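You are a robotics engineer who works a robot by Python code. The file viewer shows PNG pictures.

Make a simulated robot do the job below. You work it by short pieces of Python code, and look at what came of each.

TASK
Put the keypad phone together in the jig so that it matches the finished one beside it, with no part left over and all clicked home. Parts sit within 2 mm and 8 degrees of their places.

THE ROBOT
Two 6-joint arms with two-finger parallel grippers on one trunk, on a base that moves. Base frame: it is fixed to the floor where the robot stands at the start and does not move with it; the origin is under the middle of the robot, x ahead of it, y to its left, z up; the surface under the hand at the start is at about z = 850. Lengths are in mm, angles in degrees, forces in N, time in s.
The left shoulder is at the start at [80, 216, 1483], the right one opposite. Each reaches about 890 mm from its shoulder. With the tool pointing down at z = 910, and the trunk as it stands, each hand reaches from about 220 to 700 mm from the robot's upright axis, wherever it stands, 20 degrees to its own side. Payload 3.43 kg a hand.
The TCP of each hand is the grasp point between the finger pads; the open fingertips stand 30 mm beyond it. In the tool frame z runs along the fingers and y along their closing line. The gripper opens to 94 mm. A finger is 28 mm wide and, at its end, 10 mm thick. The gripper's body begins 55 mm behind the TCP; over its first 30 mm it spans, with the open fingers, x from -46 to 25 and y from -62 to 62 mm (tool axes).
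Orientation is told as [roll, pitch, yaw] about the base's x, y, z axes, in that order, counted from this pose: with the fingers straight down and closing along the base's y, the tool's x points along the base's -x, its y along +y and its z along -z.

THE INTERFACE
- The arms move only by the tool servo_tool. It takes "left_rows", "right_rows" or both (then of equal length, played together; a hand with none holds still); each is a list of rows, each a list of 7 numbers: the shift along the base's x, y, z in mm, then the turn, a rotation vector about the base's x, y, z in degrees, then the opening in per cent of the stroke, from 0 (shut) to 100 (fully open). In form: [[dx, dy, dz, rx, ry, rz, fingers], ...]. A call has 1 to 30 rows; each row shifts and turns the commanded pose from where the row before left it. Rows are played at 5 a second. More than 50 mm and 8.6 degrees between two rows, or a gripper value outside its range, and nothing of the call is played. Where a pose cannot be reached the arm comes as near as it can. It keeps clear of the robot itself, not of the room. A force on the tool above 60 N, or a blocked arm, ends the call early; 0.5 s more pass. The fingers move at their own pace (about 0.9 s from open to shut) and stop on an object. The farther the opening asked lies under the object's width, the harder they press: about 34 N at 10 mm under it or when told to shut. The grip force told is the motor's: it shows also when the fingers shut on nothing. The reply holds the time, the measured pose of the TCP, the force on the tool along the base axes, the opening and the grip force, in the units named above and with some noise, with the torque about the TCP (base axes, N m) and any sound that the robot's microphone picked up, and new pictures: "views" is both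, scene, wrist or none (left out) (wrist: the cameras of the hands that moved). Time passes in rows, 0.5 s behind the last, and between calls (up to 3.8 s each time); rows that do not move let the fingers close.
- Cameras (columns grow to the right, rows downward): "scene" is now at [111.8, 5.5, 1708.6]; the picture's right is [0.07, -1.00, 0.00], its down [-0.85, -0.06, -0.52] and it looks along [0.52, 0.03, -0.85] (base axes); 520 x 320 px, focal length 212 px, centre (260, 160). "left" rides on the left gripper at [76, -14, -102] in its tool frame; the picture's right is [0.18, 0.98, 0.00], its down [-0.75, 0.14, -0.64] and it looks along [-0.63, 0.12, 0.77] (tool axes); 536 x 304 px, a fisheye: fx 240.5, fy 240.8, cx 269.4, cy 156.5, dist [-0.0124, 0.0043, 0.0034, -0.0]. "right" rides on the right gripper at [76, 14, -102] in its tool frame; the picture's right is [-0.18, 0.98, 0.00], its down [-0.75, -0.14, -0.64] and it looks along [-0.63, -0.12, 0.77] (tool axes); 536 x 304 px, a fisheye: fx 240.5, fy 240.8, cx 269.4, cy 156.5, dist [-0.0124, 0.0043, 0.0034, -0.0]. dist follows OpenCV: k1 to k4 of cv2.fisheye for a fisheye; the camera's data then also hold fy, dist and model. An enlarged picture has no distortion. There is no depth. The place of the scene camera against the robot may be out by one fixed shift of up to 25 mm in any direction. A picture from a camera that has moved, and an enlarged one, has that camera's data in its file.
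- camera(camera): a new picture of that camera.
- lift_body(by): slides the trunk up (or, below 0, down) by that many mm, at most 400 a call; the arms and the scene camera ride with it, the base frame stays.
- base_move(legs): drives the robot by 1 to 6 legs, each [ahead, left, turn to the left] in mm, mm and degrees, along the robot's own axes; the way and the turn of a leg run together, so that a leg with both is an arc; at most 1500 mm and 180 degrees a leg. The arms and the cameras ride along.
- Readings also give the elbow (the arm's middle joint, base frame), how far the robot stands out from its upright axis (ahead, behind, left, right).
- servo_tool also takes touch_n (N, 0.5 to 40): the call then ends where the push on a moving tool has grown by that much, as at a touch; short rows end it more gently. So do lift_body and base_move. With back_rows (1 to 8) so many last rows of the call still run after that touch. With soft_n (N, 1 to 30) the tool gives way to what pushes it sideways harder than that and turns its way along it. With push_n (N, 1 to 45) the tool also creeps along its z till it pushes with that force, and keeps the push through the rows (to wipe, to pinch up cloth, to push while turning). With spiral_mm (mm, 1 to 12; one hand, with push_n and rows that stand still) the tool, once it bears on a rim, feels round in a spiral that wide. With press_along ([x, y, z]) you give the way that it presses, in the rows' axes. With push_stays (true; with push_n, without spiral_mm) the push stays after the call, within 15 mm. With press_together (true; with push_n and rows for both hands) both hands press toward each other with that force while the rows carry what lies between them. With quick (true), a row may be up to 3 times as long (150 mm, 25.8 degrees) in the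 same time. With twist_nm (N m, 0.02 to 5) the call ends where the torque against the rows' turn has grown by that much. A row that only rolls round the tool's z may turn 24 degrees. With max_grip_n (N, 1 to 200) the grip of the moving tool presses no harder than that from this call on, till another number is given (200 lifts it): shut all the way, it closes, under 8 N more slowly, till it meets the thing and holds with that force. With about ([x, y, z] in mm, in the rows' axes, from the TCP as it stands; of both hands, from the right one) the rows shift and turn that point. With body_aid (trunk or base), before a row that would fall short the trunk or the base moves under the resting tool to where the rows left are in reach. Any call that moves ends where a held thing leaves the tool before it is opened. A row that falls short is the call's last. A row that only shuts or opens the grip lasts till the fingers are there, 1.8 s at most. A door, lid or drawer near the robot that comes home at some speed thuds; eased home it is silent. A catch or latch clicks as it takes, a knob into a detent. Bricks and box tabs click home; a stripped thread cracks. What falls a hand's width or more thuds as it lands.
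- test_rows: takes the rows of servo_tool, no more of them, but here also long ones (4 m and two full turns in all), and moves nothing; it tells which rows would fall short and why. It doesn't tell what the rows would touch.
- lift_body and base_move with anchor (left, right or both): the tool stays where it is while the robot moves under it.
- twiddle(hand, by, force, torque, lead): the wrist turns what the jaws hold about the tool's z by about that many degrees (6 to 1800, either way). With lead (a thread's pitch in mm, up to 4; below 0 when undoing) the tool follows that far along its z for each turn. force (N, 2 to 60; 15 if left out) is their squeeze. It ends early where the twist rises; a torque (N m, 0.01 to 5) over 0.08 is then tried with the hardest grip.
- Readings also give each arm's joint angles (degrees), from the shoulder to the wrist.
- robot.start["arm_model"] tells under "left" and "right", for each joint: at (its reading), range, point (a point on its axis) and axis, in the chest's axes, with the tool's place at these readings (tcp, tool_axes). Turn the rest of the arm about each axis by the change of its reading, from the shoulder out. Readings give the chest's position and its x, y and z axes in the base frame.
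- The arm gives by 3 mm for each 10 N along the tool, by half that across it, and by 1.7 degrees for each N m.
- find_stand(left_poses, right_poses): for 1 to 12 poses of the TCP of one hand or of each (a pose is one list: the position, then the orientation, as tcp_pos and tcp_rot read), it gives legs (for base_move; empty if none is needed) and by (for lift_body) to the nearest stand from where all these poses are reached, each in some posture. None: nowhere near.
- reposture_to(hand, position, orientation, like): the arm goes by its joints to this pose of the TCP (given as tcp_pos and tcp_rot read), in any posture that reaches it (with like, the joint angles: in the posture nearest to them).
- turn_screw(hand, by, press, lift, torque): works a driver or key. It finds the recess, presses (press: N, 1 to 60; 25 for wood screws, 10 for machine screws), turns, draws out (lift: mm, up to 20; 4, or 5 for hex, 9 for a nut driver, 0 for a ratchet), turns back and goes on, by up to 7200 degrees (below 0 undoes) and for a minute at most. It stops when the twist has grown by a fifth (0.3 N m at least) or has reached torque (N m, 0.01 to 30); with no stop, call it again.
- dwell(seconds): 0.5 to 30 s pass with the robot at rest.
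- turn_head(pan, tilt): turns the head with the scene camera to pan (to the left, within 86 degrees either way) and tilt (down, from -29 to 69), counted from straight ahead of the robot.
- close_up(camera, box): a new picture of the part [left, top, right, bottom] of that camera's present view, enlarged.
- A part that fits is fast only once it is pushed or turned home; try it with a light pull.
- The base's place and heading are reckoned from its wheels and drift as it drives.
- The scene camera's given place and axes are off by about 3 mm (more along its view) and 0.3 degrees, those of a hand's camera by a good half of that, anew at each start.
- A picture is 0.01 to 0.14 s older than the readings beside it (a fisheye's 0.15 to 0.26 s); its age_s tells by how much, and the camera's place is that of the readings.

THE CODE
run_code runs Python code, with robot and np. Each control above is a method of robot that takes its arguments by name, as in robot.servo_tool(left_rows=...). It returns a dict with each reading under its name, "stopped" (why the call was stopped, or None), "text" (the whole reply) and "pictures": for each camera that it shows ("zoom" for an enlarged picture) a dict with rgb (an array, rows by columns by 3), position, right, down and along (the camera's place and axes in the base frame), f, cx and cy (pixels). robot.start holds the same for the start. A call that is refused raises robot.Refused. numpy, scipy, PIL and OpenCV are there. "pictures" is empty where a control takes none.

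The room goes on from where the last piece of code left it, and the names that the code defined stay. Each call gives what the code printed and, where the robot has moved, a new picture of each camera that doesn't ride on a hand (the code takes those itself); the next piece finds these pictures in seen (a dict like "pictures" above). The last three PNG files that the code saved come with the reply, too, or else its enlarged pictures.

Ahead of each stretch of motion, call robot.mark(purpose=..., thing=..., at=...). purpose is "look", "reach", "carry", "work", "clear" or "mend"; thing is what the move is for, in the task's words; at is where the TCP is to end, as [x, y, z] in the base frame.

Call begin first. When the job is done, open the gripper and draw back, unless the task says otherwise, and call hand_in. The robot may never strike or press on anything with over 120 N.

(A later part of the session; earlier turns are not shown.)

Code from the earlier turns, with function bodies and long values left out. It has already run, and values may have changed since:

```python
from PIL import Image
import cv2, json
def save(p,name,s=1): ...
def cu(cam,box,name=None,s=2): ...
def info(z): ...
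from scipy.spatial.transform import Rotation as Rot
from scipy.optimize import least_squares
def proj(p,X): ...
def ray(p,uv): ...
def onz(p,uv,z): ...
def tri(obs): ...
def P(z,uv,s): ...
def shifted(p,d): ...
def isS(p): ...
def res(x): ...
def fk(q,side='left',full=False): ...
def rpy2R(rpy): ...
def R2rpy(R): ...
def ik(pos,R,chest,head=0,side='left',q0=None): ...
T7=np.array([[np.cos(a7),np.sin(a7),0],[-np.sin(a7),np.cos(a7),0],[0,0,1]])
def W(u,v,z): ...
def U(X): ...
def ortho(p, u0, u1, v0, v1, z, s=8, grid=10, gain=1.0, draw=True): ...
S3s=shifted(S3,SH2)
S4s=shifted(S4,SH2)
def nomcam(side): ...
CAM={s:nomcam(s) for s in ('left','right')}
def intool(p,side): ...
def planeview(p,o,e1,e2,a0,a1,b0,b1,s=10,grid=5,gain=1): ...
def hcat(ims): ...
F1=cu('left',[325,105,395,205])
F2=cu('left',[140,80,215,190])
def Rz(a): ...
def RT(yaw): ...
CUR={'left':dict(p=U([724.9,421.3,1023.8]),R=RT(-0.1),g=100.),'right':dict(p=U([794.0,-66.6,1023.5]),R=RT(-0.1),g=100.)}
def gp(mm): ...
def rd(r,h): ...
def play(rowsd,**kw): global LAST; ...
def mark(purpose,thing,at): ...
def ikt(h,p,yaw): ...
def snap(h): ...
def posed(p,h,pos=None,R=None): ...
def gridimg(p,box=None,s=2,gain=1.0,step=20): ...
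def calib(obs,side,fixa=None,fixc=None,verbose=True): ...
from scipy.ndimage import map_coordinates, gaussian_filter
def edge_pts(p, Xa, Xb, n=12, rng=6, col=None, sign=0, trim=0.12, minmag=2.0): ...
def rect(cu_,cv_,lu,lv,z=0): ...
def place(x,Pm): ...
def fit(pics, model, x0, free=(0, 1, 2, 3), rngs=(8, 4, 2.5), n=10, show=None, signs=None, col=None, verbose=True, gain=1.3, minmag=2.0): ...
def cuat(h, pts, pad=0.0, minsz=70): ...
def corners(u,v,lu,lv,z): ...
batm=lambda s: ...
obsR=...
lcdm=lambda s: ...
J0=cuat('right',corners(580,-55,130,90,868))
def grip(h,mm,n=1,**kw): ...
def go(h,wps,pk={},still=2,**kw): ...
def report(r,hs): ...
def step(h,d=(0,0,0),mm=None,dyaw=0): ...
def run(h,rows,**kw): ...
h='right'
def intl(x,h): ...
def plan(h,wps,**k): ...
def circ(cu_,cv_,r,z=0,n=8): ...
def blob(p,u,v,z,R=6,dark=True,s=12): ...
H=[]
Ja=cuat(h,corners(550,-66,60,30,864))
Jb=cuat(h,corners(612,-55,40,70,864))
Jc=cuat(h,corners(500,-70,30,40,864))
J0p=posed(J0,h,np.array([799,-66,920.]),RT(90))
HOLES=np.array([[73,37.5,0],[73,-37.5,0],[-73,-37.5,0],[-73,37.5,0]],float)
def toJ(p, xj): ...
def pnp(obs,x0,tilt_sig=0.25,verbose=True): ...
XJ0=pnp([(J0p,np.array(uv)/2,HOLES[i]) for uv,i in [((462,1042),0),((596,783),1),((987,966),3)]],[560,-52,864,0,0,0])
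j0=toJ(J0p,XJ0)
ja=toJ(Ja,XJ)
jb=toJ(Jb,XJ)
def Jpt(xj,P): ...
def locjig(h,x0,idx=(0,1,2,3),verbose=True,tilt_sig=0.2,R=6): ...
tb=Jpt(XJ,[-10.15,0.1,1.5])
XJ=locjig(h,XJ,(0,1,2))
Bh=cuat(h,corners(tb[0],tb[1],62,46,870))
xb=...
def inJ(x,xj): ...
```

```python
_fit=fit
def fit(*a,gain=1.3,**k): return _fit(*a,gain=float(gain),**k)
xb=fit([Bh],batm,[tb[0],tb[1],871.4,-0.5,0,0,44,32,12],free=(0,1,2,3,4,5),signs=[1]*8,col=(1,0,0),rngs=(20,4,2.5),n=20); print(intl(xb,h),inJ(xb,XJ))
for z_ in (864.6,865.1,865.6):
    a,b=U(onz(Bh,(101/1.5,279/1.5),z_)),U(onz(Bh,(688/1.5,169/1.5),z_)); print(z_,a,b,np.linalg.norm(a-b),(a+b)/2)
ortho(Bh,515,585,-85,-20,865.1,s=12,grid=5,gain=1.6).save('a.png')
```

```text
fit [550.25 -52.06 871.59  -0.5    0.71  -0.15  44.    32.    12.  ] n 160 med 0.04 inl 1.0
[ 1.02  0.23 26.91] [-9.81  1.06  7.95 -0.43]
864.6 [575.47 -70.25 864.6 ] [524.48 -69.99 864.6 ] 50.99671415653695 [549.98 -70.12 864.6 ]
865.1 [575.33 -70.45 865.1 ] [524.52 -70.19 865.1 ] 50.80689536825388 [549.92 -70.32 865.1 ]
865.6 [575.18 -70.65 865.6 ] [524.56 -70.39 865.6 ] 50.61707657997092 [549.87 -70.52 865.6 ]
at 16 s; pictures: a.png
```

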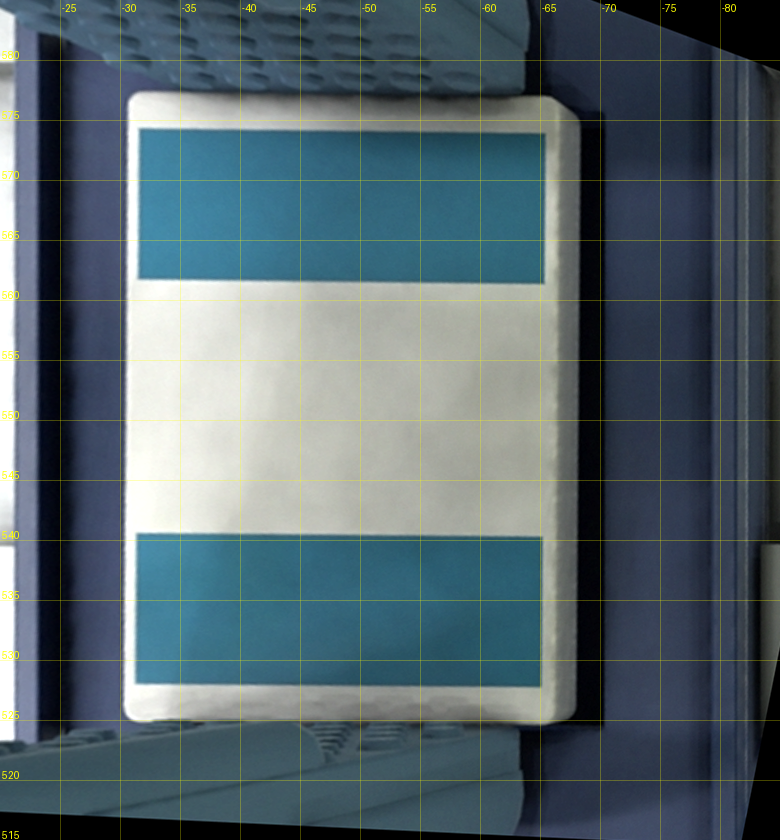

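```python
rows=[step(h,(-0.3,-0.75,-0.5),dyaw=0.2),step(h,(0,0,-0.7))]+[step(h,(0,0,-0.8)) for _ in range(4)]+[step(h),step(h)]
r=run(h,rows,touch_n=4)
print(r['text'])
Bh=cuat(h,corners(tb[0],tb[1],62,46,868))
xb=fit([Bh],batm,[550,-52.8,CUR[h]['p'][2]-27,-0.3,0,0,44,32,12],free=(0,1,2,3,4,5),signs=[1]*8,col=(1,0,0),rngs=(20,4,2.5),n=20,show='a.png',gain=1.5); print(intl(xb,h))
XJ=locjig(h,XJ,(1,2)); print(inJ(xb,XJ))
```

```text
right t 17.6 cmd [550.2  -51.79 894.1 ] read-cmd [ 0.49 -1.08  4.9 ] rpy [ 0.1  0.2 89.7] F [ 0.1 -0.5  0.7] Tq [-0.01 -0.05 -0.01] w 49.0 gf 20.1
  >> stopped in row 4 (right hand): the force on the tool changed by as much as was asked; the commanded pose now lies on the row's line, as far along as the tool got ["stopped in row 4 (right hand): the force on the tool changed by as much as was asked; the commanded pose now lies on the row's line, as far along as the tool got"]
t: 17.6
left_tcp_pos: [726.1, 421.5, 1023.2]
left_tcp_rot: [0.0, 0.0, 7.0]
left_force: [0.2, 0.4, -0.1]
left_wrist_torque: [-0.01, -0.03, -0.01]
left_gripper_width: 94.3
left_finger_force: 0.0
left_joint angles: [13.1, 27.8, 0.0, 86.8, 0.0, -114.6, -13.1]
left_elbow: [438.6, 318.3, 1129.9]
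right_tcp_pos: [553.0, 15.6, 899.0]
right_tcp_rot: [0.1, 0.2, 96.8]
right_force: [0.2, -0.5, 0.7]
right_wrist_torque: [0.0, -0.05, -0.01]
right_gripper_width: 49.0
right_finger_force: 20.1
right_joint angles: [-31.2, -5.8, 0.0, 108.6, 0.0, -103.0, -58.6]
right_elbow: [302.5, -181.1, 1069.4]
right joints allow a turn about the tool's z of: [230.0, -110.0]
trunk travel left (down, up): [-765.0, 75.0]
robot x, y, heading: [196.3, 27.7, 7.2]
stands out: [620.0, 370.0, 392.0, 325.0]
chest position: [198.3, 23.5, 1434.0]
chest axes: [[0.9926, 0.1216, 0.0], [-0.1216, 0.9926, 0.0], [0.0, 0.0, 1.0]]
head pan, tilt: [3.8, 58.4]
stopped in row 4 (right hand): the force on the tool changed by as much as was asked; the commanded pose now lies on the row's line, as far along as the tool got
fit [550.38 -53.97 872.57  -0.34   1.89  -0.1   44.    32.    12.  ] n 160 med 0.04 inl 1.0
[ 1.1   0.3  26.43]
pnp [560.74 -54.15 865.03  -0.28  -0.     0.  ] res mm [ 0. -0.  0.  0.]
[-10.35   0.13   7.54  -0.05]
at 18 s; pictures: scene, a.png
```

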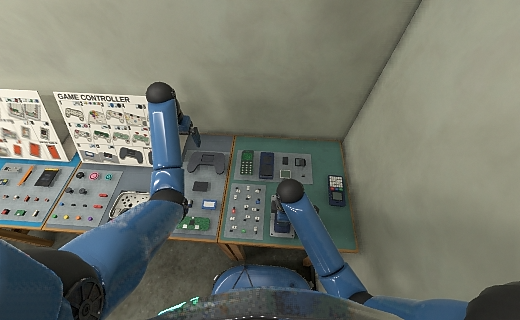

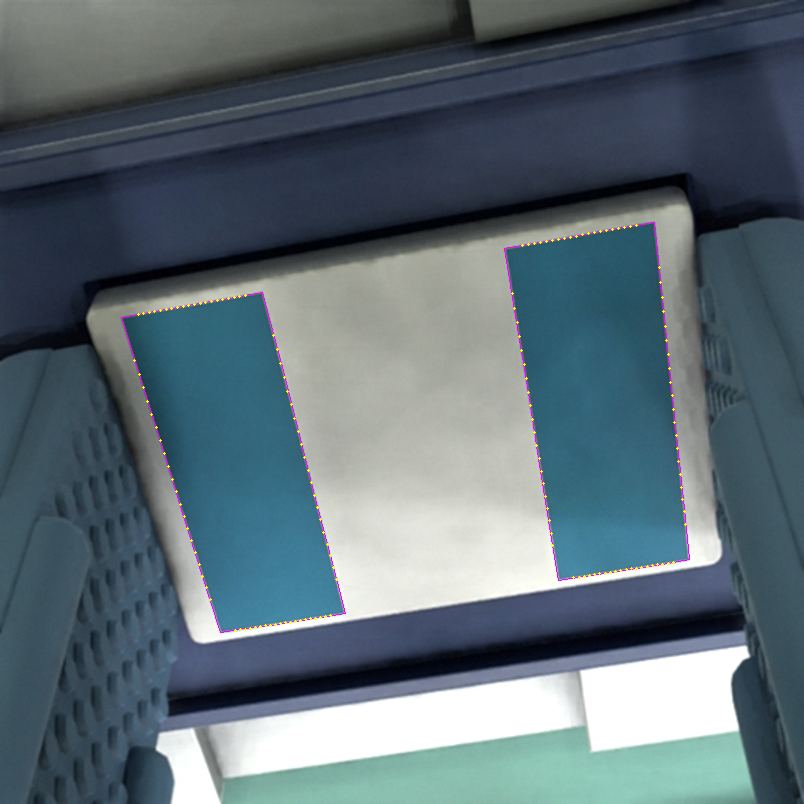

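```python
obs=[]
for i,(u,v) in enumerate([(631.4,-18.6),(631,-93.7),(485,-93),(485.4,-18)]):
    b,_=blob(S3s,u,v,864); obs.append((S3s,proj(S3s,W(*b)),HOLES[i]))
XS=pnp(obs,[558,-56,864,0,0,0])
s3j=toJ(S3s,XS)
hcat([ortho(s3j,-45,25,-35,35,2,s=11,grid=5,gain=2.2),ortho(j0,-45,25,-35,35,2,s=11,grid=5,gain=2.2)]).save('a.png')
hcat([ortho(ja,-45,25,-35,0,2,s=11,grid=5,gain=2.2),ortho(toJ(Bh,XJ),-45,25,-35,35,2,s=11,grid=5,gain=2.2)]).save('b.png')
z=cu('scene',[262,190,302,230],'c.png',2)
```

```text
pnp [558.14 -55.89 864.31  -0.21   0.     0.08] res mm [ 0.02 -0.   -0.02 -0.    0.01 -0.   -0.01  0.01]
at 18 s; pictures: a.png, b.png, c.png
```

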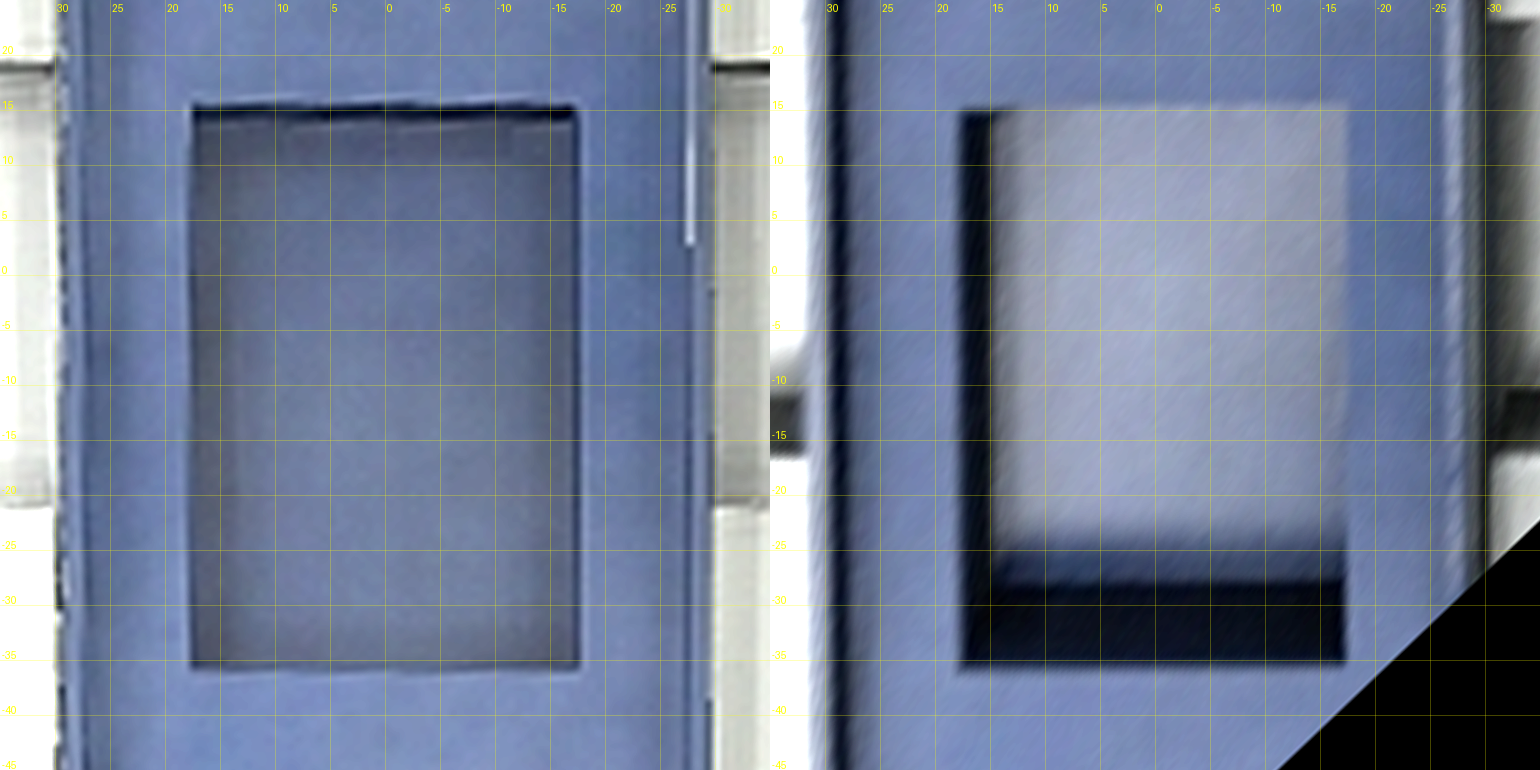

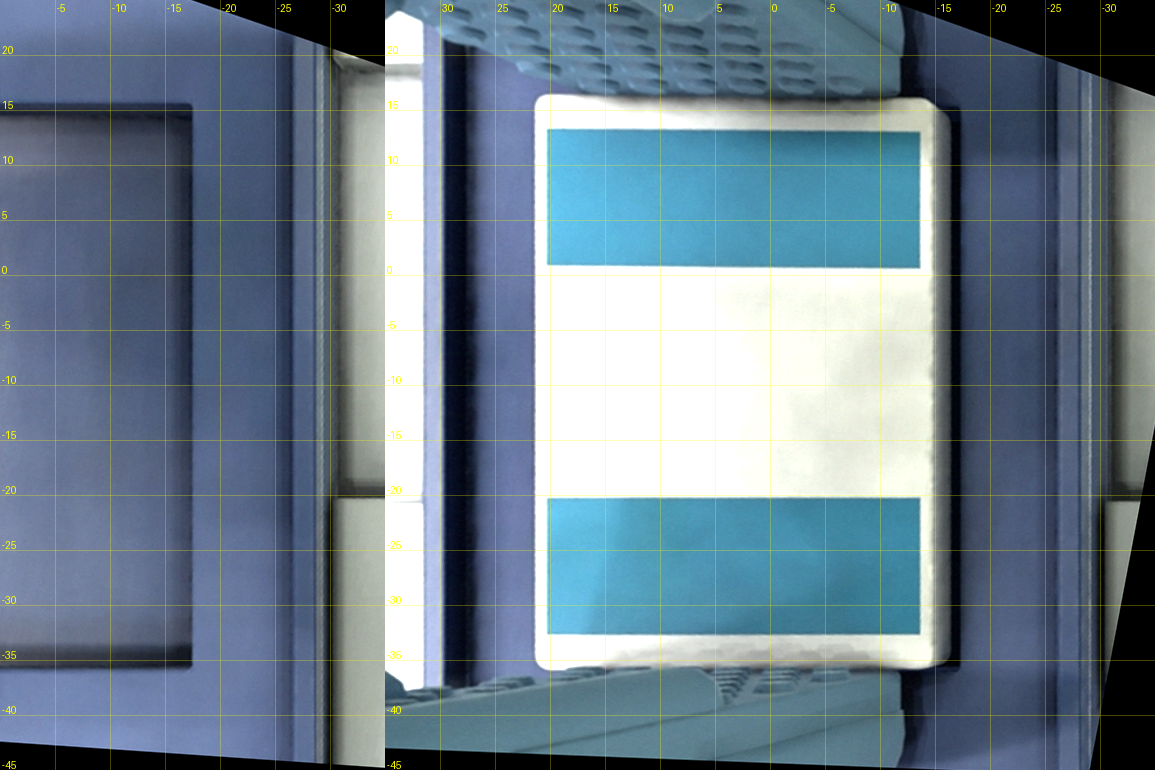

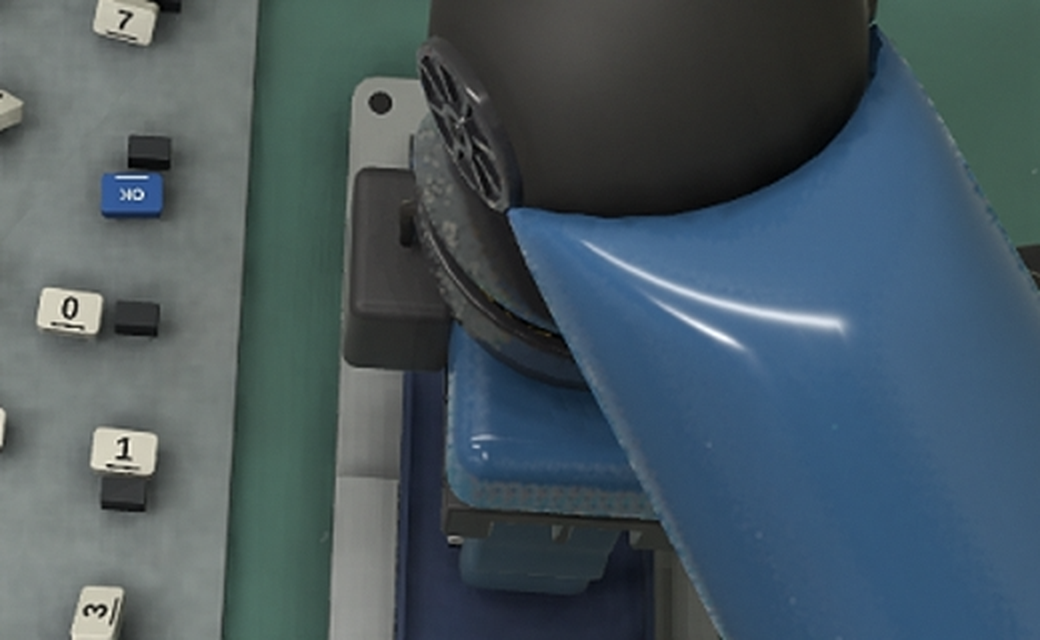

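```python
rows=[step(h,(0.15,-0.1,-0.5))]+[step(h,(0,0,-0.6)) for _ in range(6)]+[step(h),step(h)]
r=run(h,rows,touch_n=5)
Bh=cuat(h,corners(tb[0],tb[1],62,46,868))
xb=fit([Bh],batm,[550.4,-53.5,CUR[h]['p'][2]-26.4,-0.3,1,0,44,32,12],free=(0,1,2,3,4,5),signs=[1]*8,col=(1,0,0),rngs=(20,4,2.5),n=20,show='a.png',gain=1.5); print(intl(xb,h))
XJ=locjig(h,XJ,(1,2)); print(inJ(xb,XJ))
```

```text
right t 19.1 cmd [550.84 -52.97 894.9 ] read-cmd [-0.63  0.26  1.4 ] rpy [ 0.2  0.2 89.7] F [-0.6 -0.5  0. ] Tq [-0.06 -0.01 -0.01] w 49.0 gf 20.5
  >> stopped in row 4 (right hand): the force on the tool changed by as much as was asked; the commanded pose now lies on the row's line, as far along as the tool got ["stopped in row 4 (right hand): the force on the tool changed by as much as was asked; the commanded pose now lies on the row's line, as far along as the tool got"]
fit [549.91 -53.81 869.87  -0.33   1.88  -0.09  44.    32.    12.  ] n 160 med 0.04 inl 1.0
[ 1.1   0.29 26.43]
pnp [559.96 -53.59 863.36  -0.23  -0.     0.  ] res mm [-0.  0. -0.  0.]
[-10.06  -0.26   6.51  -0.1 ]
at 19 s; pictures: scene, a.png
```

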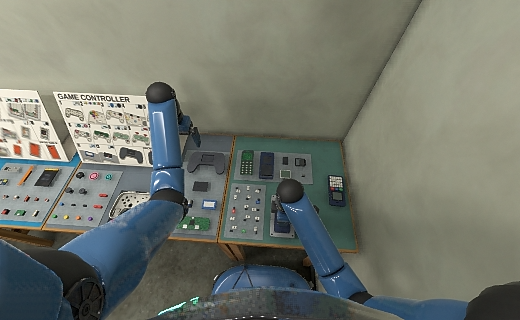

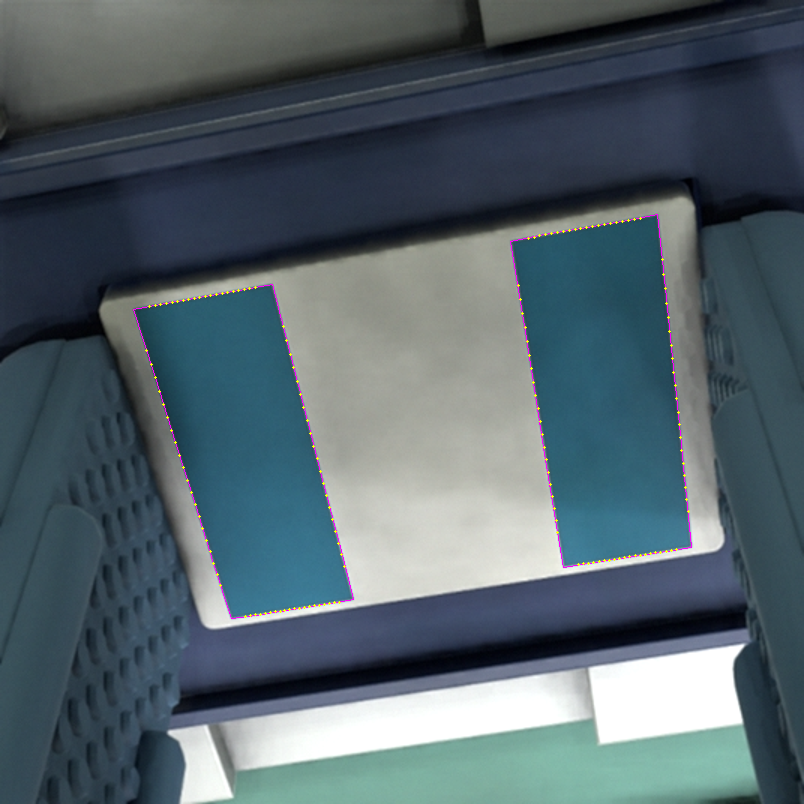

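```python
mark('work','battery',(550,-53,894))
r=run(h,[step(h,mm=56),step(h,(0,0,2)),step(h,(0,0,4)),step(h,(0,-0.5,3)),step(h),step(h)])
XJ=locjig(h,XJ,(1,2))
Bh=cuat(h,corners(tb[0],tb[1],62,46,866))
t_=Jpt(XJ,[-10,0,2.5])
xb=fit([Bh],batm,[*t_,-0.3,0,0,44,32,12],free=(0,1,2,3,4,5),signs=[1]*8,col=(1,0,0),rngs=(25,4,2.5),n=20,show='a.png',gain=1.5); print(inJ(xb,XJ))
```

```text
right t 20.8 cmd [550.2  -53.21 905.3 ] read-cmd [0.56 0.13 1.8 ] rpy [ 0.2  0.2 89.7] F [ 0.5  0.3 -0.8] Tq [-0.01  0.01  0.  ] w 55.9 gf 0.1
pnp [560.1  -53.99 863.2   -0.26   0.    -0.  ] res mm [ 0. -0.  0. -0.]
fit [550.03 -54.73 866.61  -0.29  -0.17  -0.34  44.    32.    12.  ] n 160 med 0.04 inl 1.0
[-10.07  -0.79   3.41  -0.03]
at 21 s; pictures: scene, a.png
```

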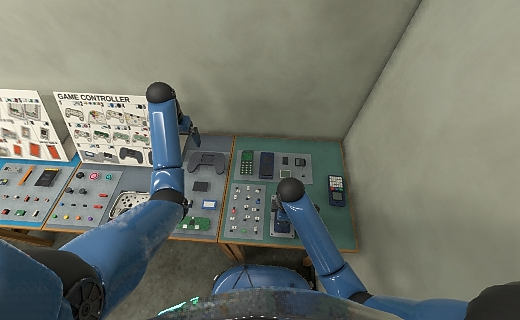

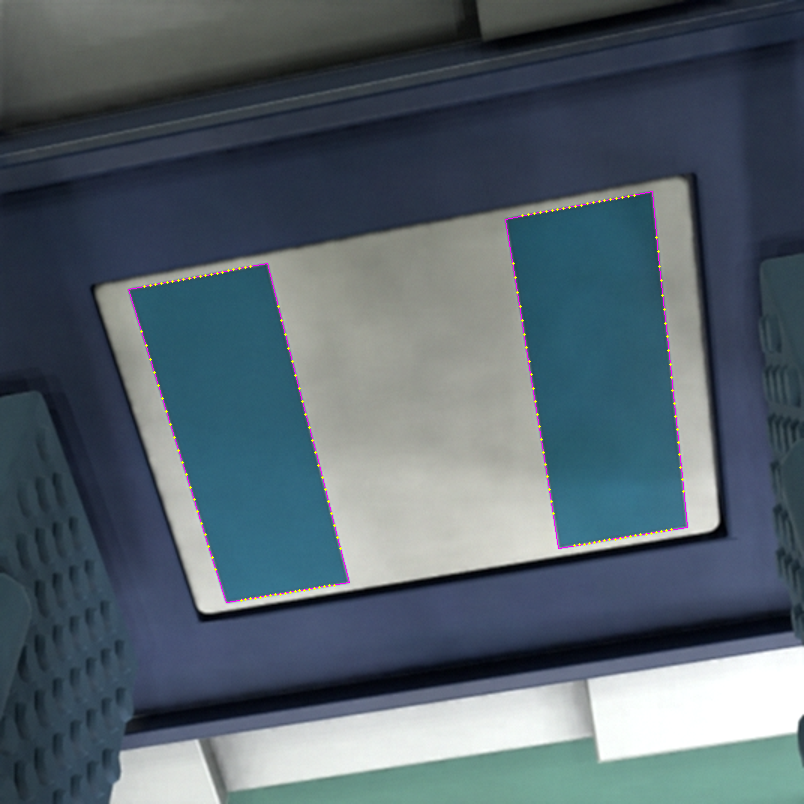

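```python
for z_ in (865,866,866.6):
    q=[U(onz(Bh,np.array(uv)/1.5,z_)) for uv in [(91,284),(695,172),(727,536),(201,621)]]
    print(z_,[round(np.linalg.norm(q[i]-q[(i+1)%4]),2) for i in range(4)],np.mean(q,0))
rows=[step(h,(0,-0.4,0),mm=0),step(h,(0,0,-1.5)),step(h,(0,0,-2)),step(h,(0,0,-2))]+[step(h,(0,0,-1.5)) for _ in range(6)]+[step(h),step(h)]
r=run(h,rows,touch_n=20)
XJ=locjig(h,XJ,(1,2))
Bh=cuat(h,corners(tb[0],tb[1],62,46,866)); save(Bh,'a.png',1.5)
print('tip in jig',inJ(np.r_[CUR[h]['p']-[0,0,30],0],XJ))
```

```text
865 [np.float64(51.1), np.float64(34.92), np.float64(51.06), np.float64(35.01)] [549.9  -53.61 865.  ]
866 [np.float64(50.74), np.float64(34.67), np.float64(50.7), np.float64(34.76)] [549.81 -54.12 866.  ]
866.6 [np.float64(50.52), np.float64(34.52), np.float64(50.48), np.float64(34.61)] [549.75 -54.43 866.6 ]
right t 25.4 cmd [550.2  -53.61 890.8 ] read-cmd [-0.46  1.26  5.5 ] rpy [-0.2 -0.1 89.8] F [ 0.7 -1.8 10.8] Tq [-0.08  0.09  0.01] w 0.7 gf 0.0
pnp [559.89 -54.45 859.19  -0.37   0.     0.  ] res mm [ 0.  0. -0.  0.]
tip in jig [-9.69  0.78  1.61  0.37]
at 25 s; pictures: scene, a.png
```

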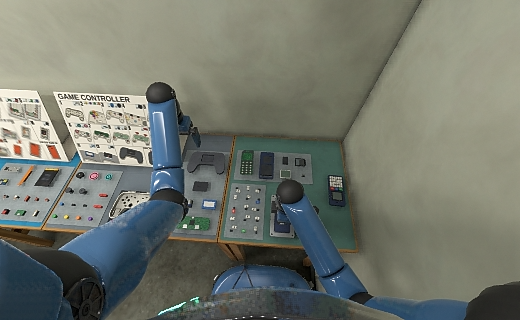

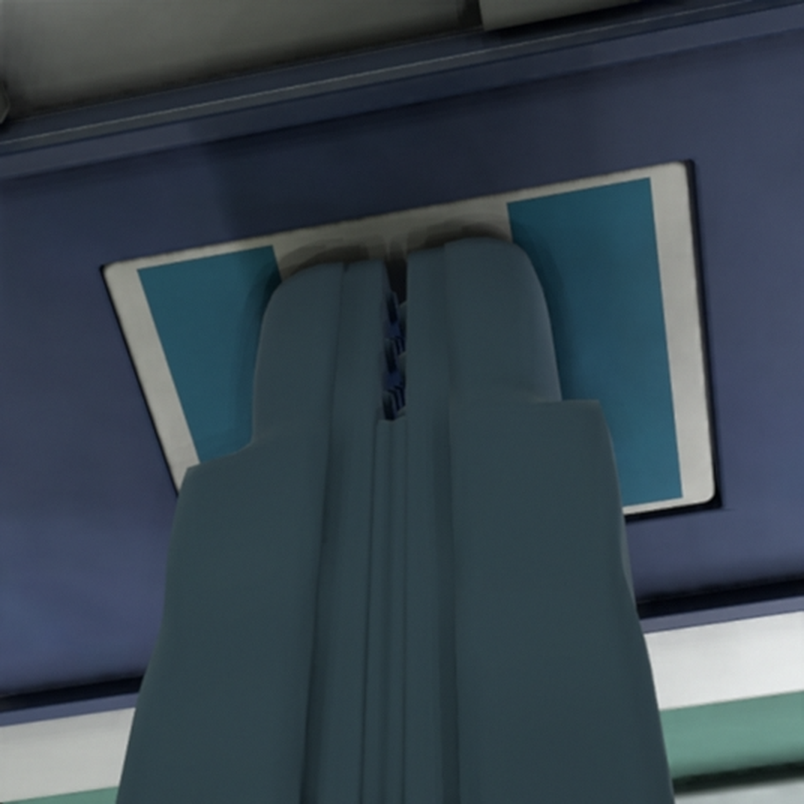

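```python
r=run(h,[step(h,(0,0,-1.5)),step(h,(0,0,-1.5)),step(h,(0,0,-1.2)),step(h),step(h)])
XJ=locjig(h,XJ+[0,0,-4,0,0,0],(1,2))
print('tip in jig',inJ(np.r_[CUR[h]['p']-[0,0,30],0],XJ))
# part sizes in the jig's scale, from the far scene camera
xs=fit([S4s],batm,[803.5,-66.5,866,0,0,0,44,32,12],free=(0,1,3,6,7,8),signs=[1]*8,col=(1,0,0),rngs=(5,3,2.5),n=25)
ortho(S4s,705,850,-160,135,866,s=5).save('a.png')
```

```text
right t 26.5 cmd [550.2  -53.61 886.6 ] read-cmd [-0.47  1.16  9.7 ] rpy [-0.3 -0.1 89.8] F [-1.2 -0.4 21.3] Tq [-0.07  0.17  0.04] w 0.7 gf 0.0
pnp [559.87 -54.44 855.02  -0.38   0.     0.  ] res mm [-0.  0. -0.  0.]
tip in jig [-9.67  0.77  1.58  0.38]
fit [806.14 -66.91 866.    -0.24   0.     0.    44.4   31.95  11.96] n 200 med 0.03 inl 1.0
at 27 s; pictures: scene, a.png
```

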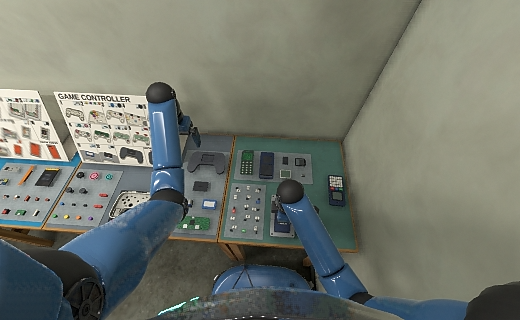

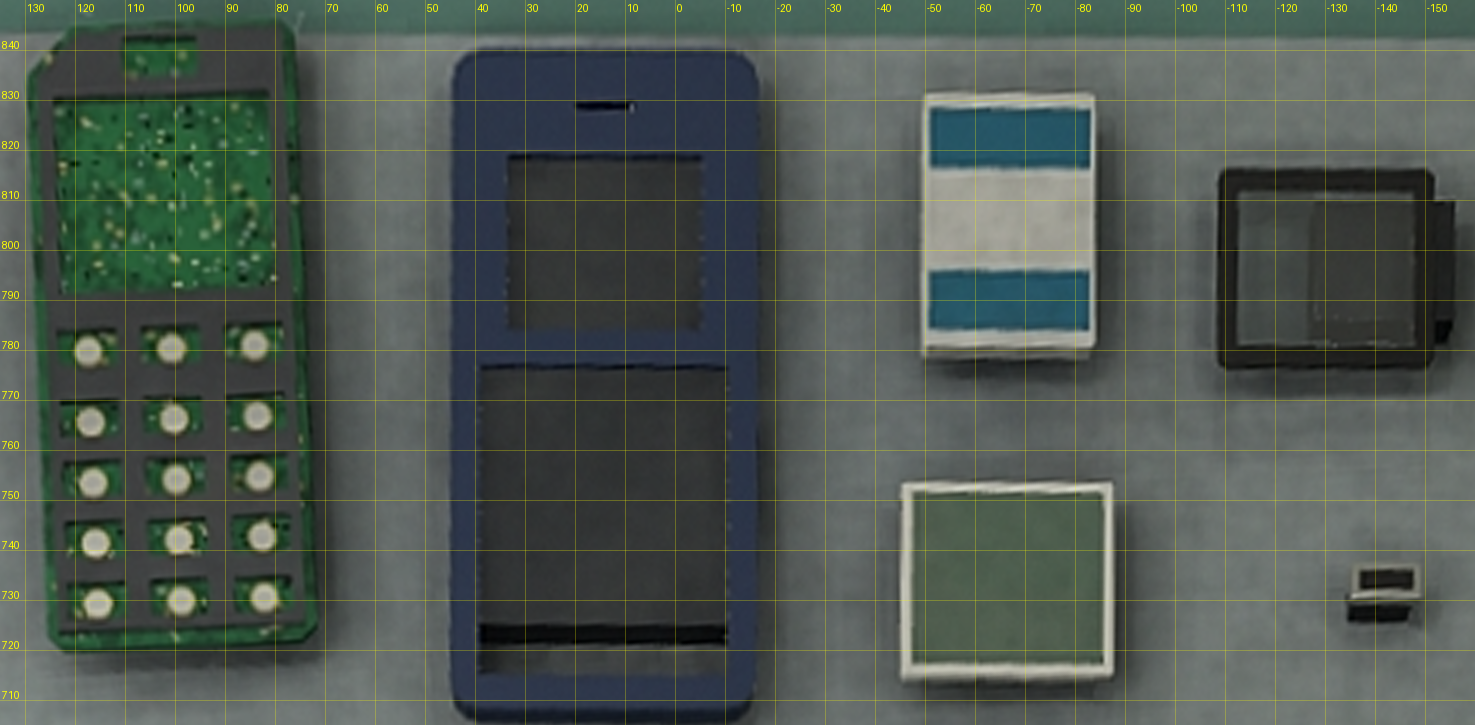

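```python
for p,y in [((731,-141,896),0),((731,-141,896),-90),((735,-66,896),0),((520,-70,940),90),((520,-70,940),-90)]: print(ikt('left',p,y))
for p,y in [((425,-215,950),50),((500,-120,945),70)]: print(ikt('right',p,y))
mark('clear','battery',(425,-215,945))
rR,eR=plan('right',[((550.2,-53.6,912),None,None,15),((540,-75,940),85,50),((425,-215,945),50,50)])
rL,eL=plan('left',[((781,130,950),1.7,68),((781,101,922),None,None,20)])
rR_=rR[:4]; rR=rR[4:]
r=play({'right':rR_+rR,'left':[[0,0,0,0,0,0,100.]]*0+rL+[[0,0,0,0,0,0,rL[-1][6]]]*3}) if False else None
print(len(rR_+rR),len(rL))
robot.mark(purpose='reach',thing='circuit board',at=[float(x) for x in W(781,101,897)])
r=play({'right':rR_+rR,'left':rL+[[0,0,0,0,0,0,rL[-1][6]] for _ in range(3)]})
CUR['right']=eR; CUR['left']=eL; report(r,['left','right'])
h='left'
p=snap(h); save(p,'a.png',2)
Pc=cuat(h,corners(783,101,134,64,866))
ortho(Pc,712,852,65,137,866,s=7).save('b.png')
```

```text
(array([-38.11,  41.59,   0.  ,  39.41,   0.02, -81.  ,  38.21]), np.float64(8.361491448832493e-12))
(array([-38.11,  41.59,   0.  ,  39.4 ,   0.02, -81.  , -51.79]), np.float64(3.7218821475222705e-12))
(array([-31.54,  31.2 ,   0.  ,  57.91,   0.02, -89.12,  31.64]), np.float64(7.304733133656377e-13))
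(array([ -49.64,    3.96,    0.  ,  105.39,    0.02, -109.36,  139.75]), np.float64(1.6542196433937724e-13))
(array([ -49.64,    3.97,    0.  ,  105.38,    0.02, -109.36,  -40.25]), np.float64(2.0911372181313784e-13))
(array([  -0.47,  -33.52,    0.  ,  138.08,   -0.01, -104.58,  -49.63]), np.float64(1.7098333304633723e-13))
(array([ -23.44,  -16.71,    0.  ,  126.77,   -0.  , -110.07,  -46.66]), np.float64(1.1891975461916341e-13))
10 10
left t 29.2 cmd [781. 101. 922.] read-cmd [ 1.3   0.18 -0.9 ] rpy [-0.1  0.2  1.5] F [ 0.5 -0.7  1. ] Tq [-0.01 -0.02  0.  ] w 68.2 gf 0.2
right t 29.2 cmd [ 425. -215.  945.] read-cmd [-0.19  1.05  2.4 ] rpy [-0.1  0.1 50. ] F [ 0.2 -0.3  0.1] Tq [ 0.03 -0.   -0.01] w 49.6 gf 0.1
at 29 s; pictures: scene, a.png, b.png
```

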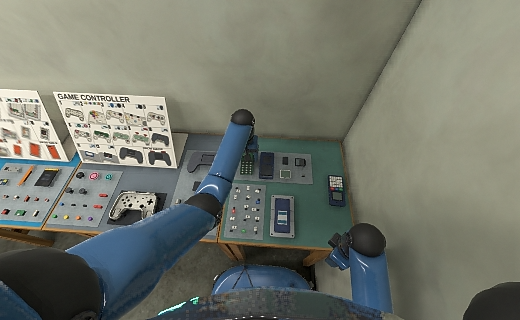

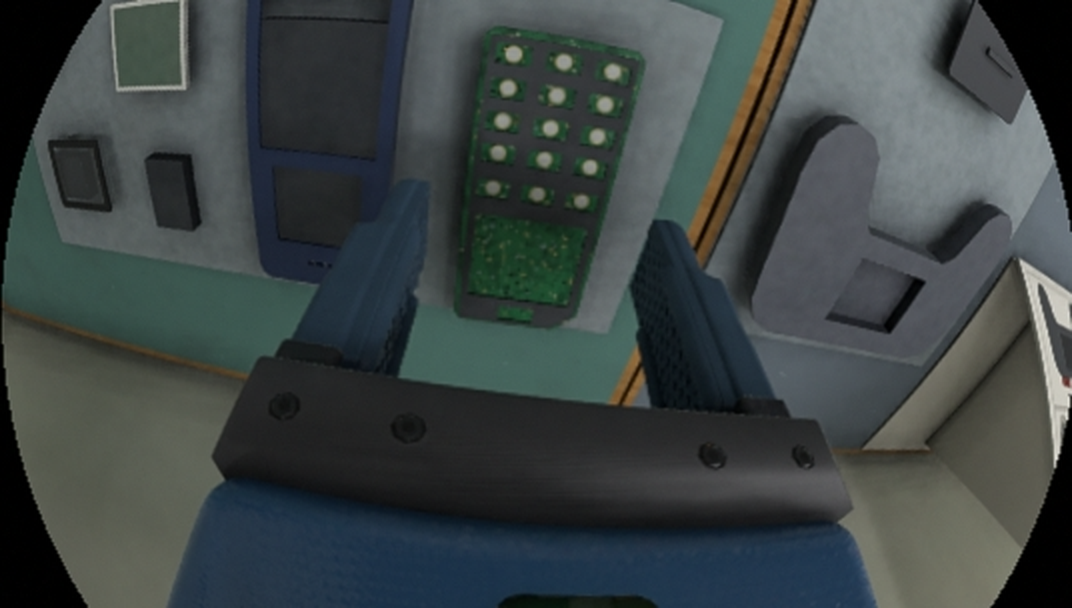

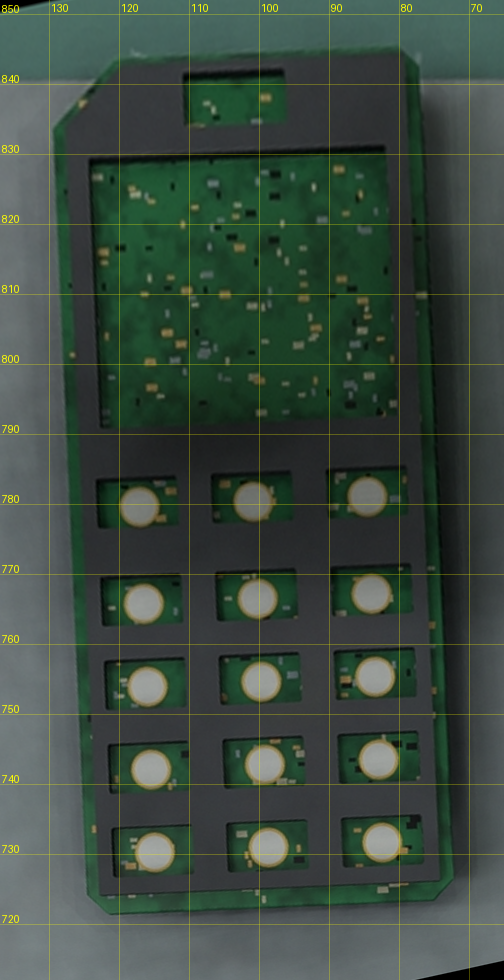

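```python
K1=cu('left',[300,100,370,170]); K2=cu('left',[180,80,250,150])
def crop(p,c,s=8,gain=2.0,w=25): 
    c=np.round(c).astype(int); return gridimg(p,(max(c[0]-w,0),max(c[1]-w,0),c[0]+w,c[1]+w),s,gain,10)
ims=[]
for p_,sx,sy,w in [(K1,1,1,68.2),(K1,-1,1,68.2),(K2,1,-1,68.2),(F1,1,1,94.3),(F1,-1,1,94.3),(F2,1,-1,94.3)]:
    c=proj(intool(p_,'left'),[sx*14,sy*(w/2+1.45),30]); print(c); ims.append(crop(p_,c,6.5,w=38))
hcat(ims[:3]).save('a.png'); hcat(ims[3:]).save('b.png')
```

```text
[208.11  80.06]
[111.27 328.99]
[279.01  84.85]
[184.44  49.74]
[107.09 220.25]
[364.43  54.81]
at 29 s; pictures: a.png, b.png
```

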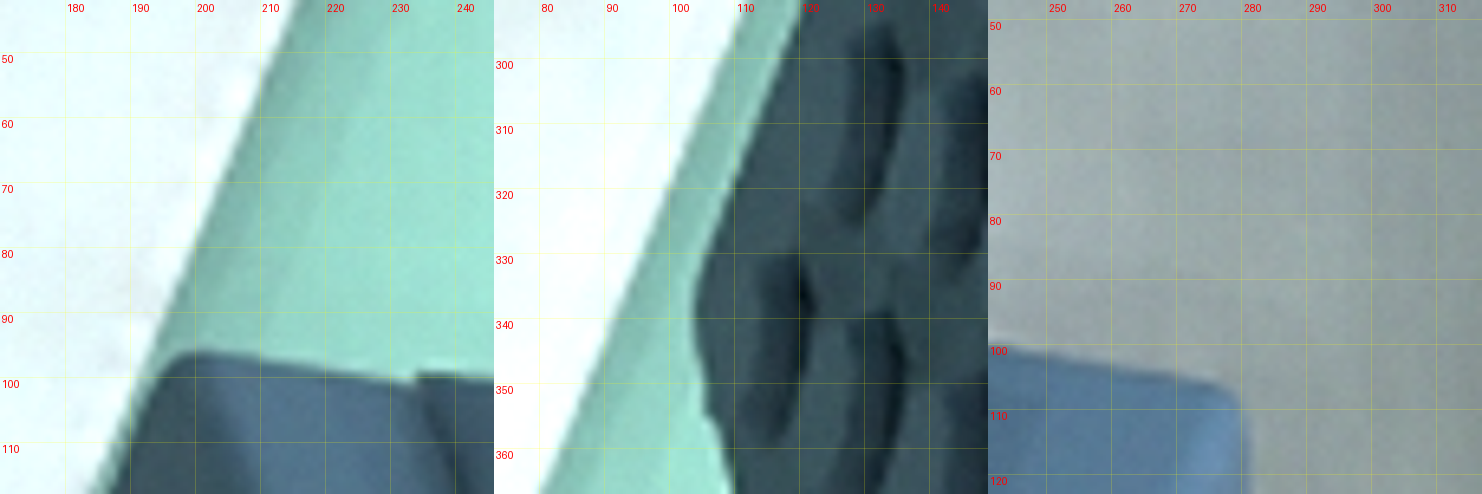

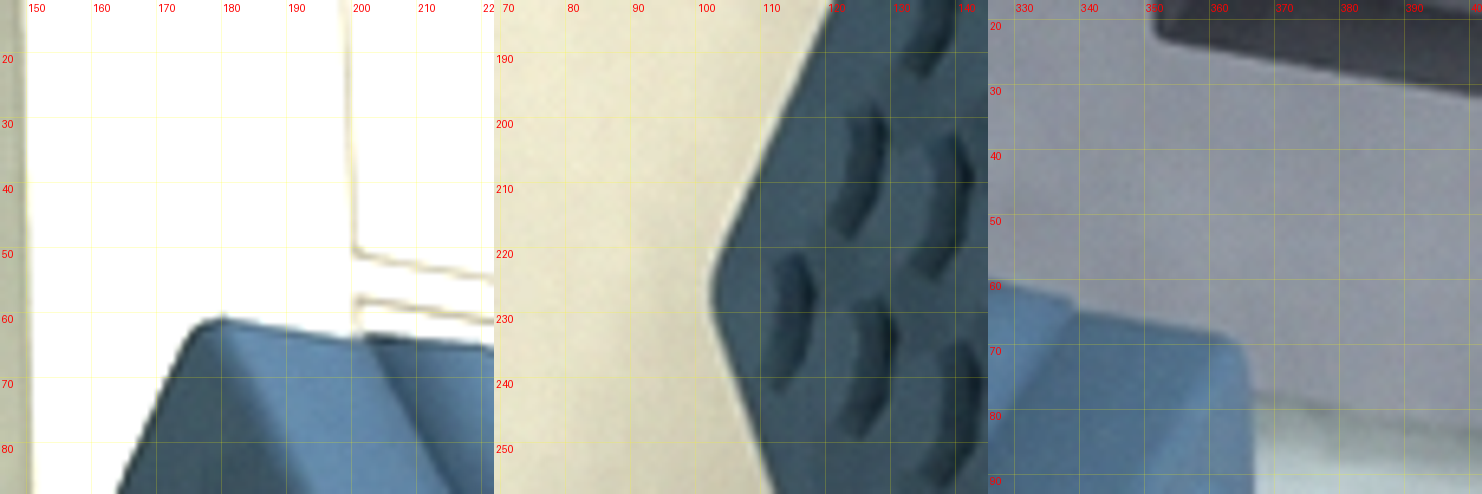

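```python
obsL=[(K1,(195.5,95.3),1,1,68.2),(K1,(103,338),-1,1,68.2),(K2,(281.3,106.5),1,-1,68.2),(F1,(176,60),1,1,94.3),(F1,(101.3,227.5),-1,1,94.3),(F2,(366.3,69),1,-1,94.3)]
calib(obsL,'left'); calib(obsL,'left',14,1.45); xL=calib(obsL,'left',14)
CAM['left']['position']=nomcam('left')['position']+xL[:3]
P1=cuat(h,corners(755,100,66,58,866)); P2=cuat(h,corners(815,102,64,58,866))
# shape: row0, gap, pitch_u, pitch_v, pocket lu, lv, lcd u, lu, lv, spk u, lu, lv
def pcbm(s):
    o=[]
    for i in range(5):
        u=s[0]-(0 if i==0 else s[1]+(i-1)*s[2])
        for j in (1,0,-1): o+=rect(u,j*s[3],s[4],s[5])
    return o+rect(s[6],0,s[7],s[8])+rect(s[9],0,s[10],s[11])
sh0=[-2.5,14,12,16.5,7.1,11.6,28,39,43,55,8,15]
ortho(P1,720,792,68,134,866,s=12,grid=5,gain=1.5).save('a.png')
ortho(P2,782,852,70,136,866,s=12,grid=5,gain=1.5).save('b.png')
```

```text
[ 1.09  0.19  0.78 13.67  0.85] [ 0.04  0.14 -0.05  0.05  0.04 -0.09 -0.02  0.17 -0.03 -0.08  0.01 -0.18]
[ 2.29 -0.02 -1.16 14.    1.45] [ 0.15  0.1  -0.02  0.19 -0.04 -0.17 -0.09  0.11 -0.17  0.04  0.14 -0.22 -0.    0.  ]
[ 2.48 -0.06 -1.51 14.    1.57] [ 0.16  0.12  0.02  0.16 -0.08 -0.15 -0.1   0.12 -0.16 -0.    0.14 -0.2  -0.  ]
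at 29 s; pictures: a.png, b.png
```

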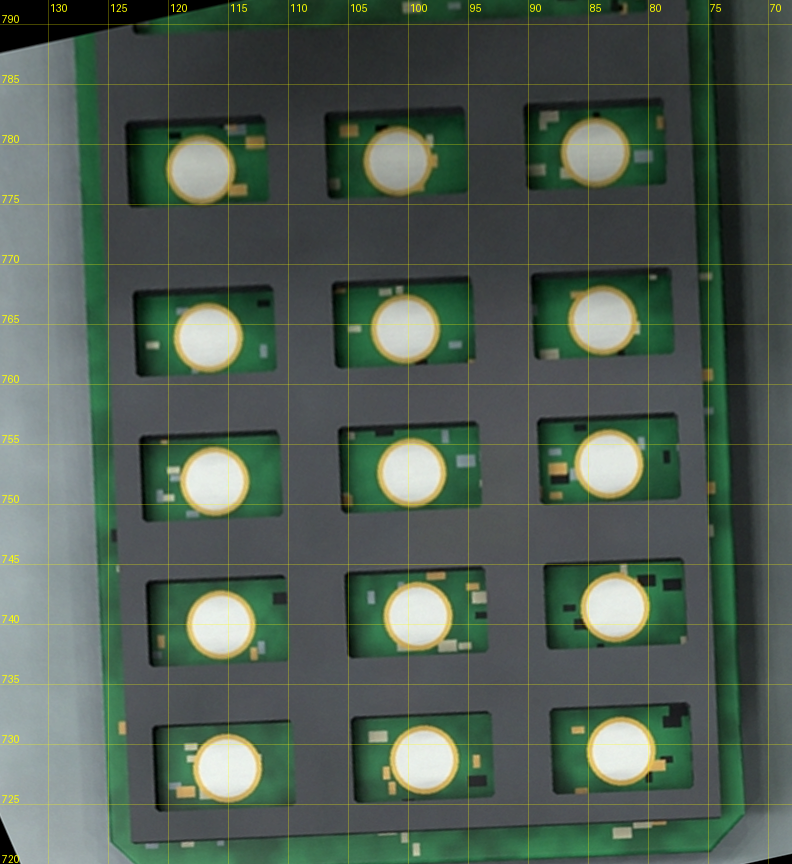

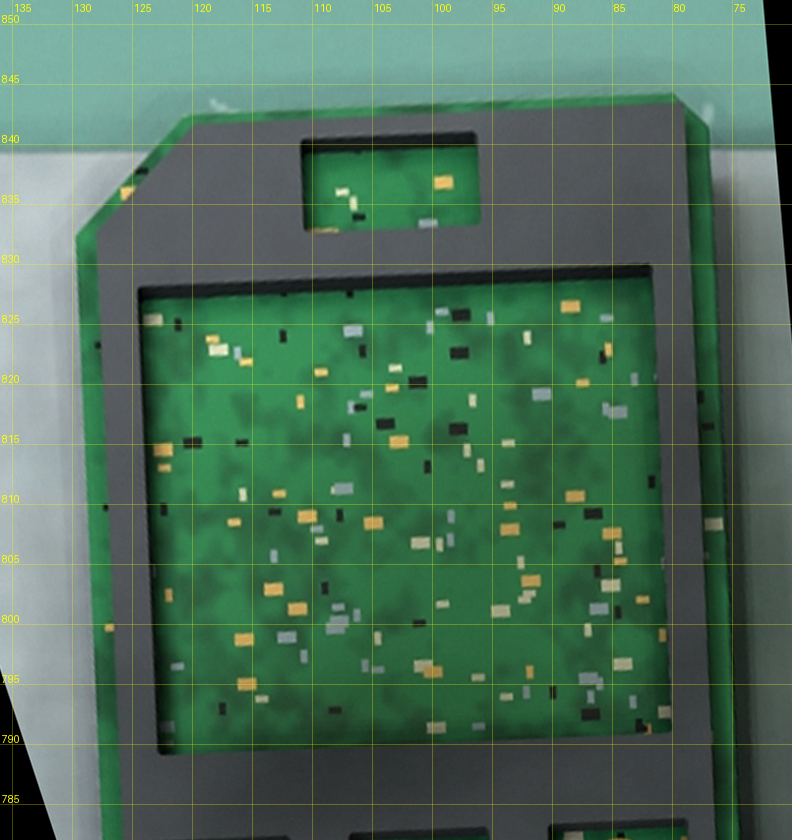

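```python
xL=calib(obsL,'left',13.85); CAM['left']['position']=nomcam('left')['position']+xL[:3]
xR=calib(obsR,'right',13.85); CAM['right']['position']=nomcam('right')['position']+xR[:3]
P1=posed(P1,h); P2=posed(P2,h)
x0=[782.5,101.2,866,2.2,0,0]+[-3,14,12,16.6,7.2,11.8,27.5,38.8,42.8,55,7.6,14.6]
xp=fit([P1,P2],pcbm,x0,free=(0,1,3),signs=[1]*68,col=(1,0,0),rngs=(12,6),n=5,minmag=1)
xp=fit([P1,P2],pcbm,xp,free=(0,1,2,3,4,5,7,9,10,11,12,13,14,15,16,17),signs=[1]*68,col=(1,0,0),rngs=(6,3,2.5),n=8,minmag=1,show='a.png',gain=1.6)
```

```text
[ 1.84  0.06 -0.45 13.85  1.24] [ 0.11  0.13 -0.01  0.11 -0.03 -0.13 -0.07  0.14 -0.1  -0.04  0.08 -0.19 -0.  ]
[-3.31 -0.58  2.48 13.85  1.17] [ 0.07 -0.11 -0.05  0.06  0.02  0.08 -0.04 -0.13 -0.02 -0.04  0.02  0.13  0.  ]
fit [782.33 101.11 866.     2.49   0.     0.    -3.    14.    12.    16.6    7.2   11.8   27.5   38.8   42.8   55.     7.6   14.6 ] n 391 med 0.32 inl 0.79
fit [782.36 101.11 866.01   2.47  -0.13  -0.19  -3.    14.01  12.    16.49   7.2   11.67  27.05  38.76  42.65  54.11   7.71  14.69] n 629 med 0.08 inl 0.98
at 29 s; pictures: a.png
```

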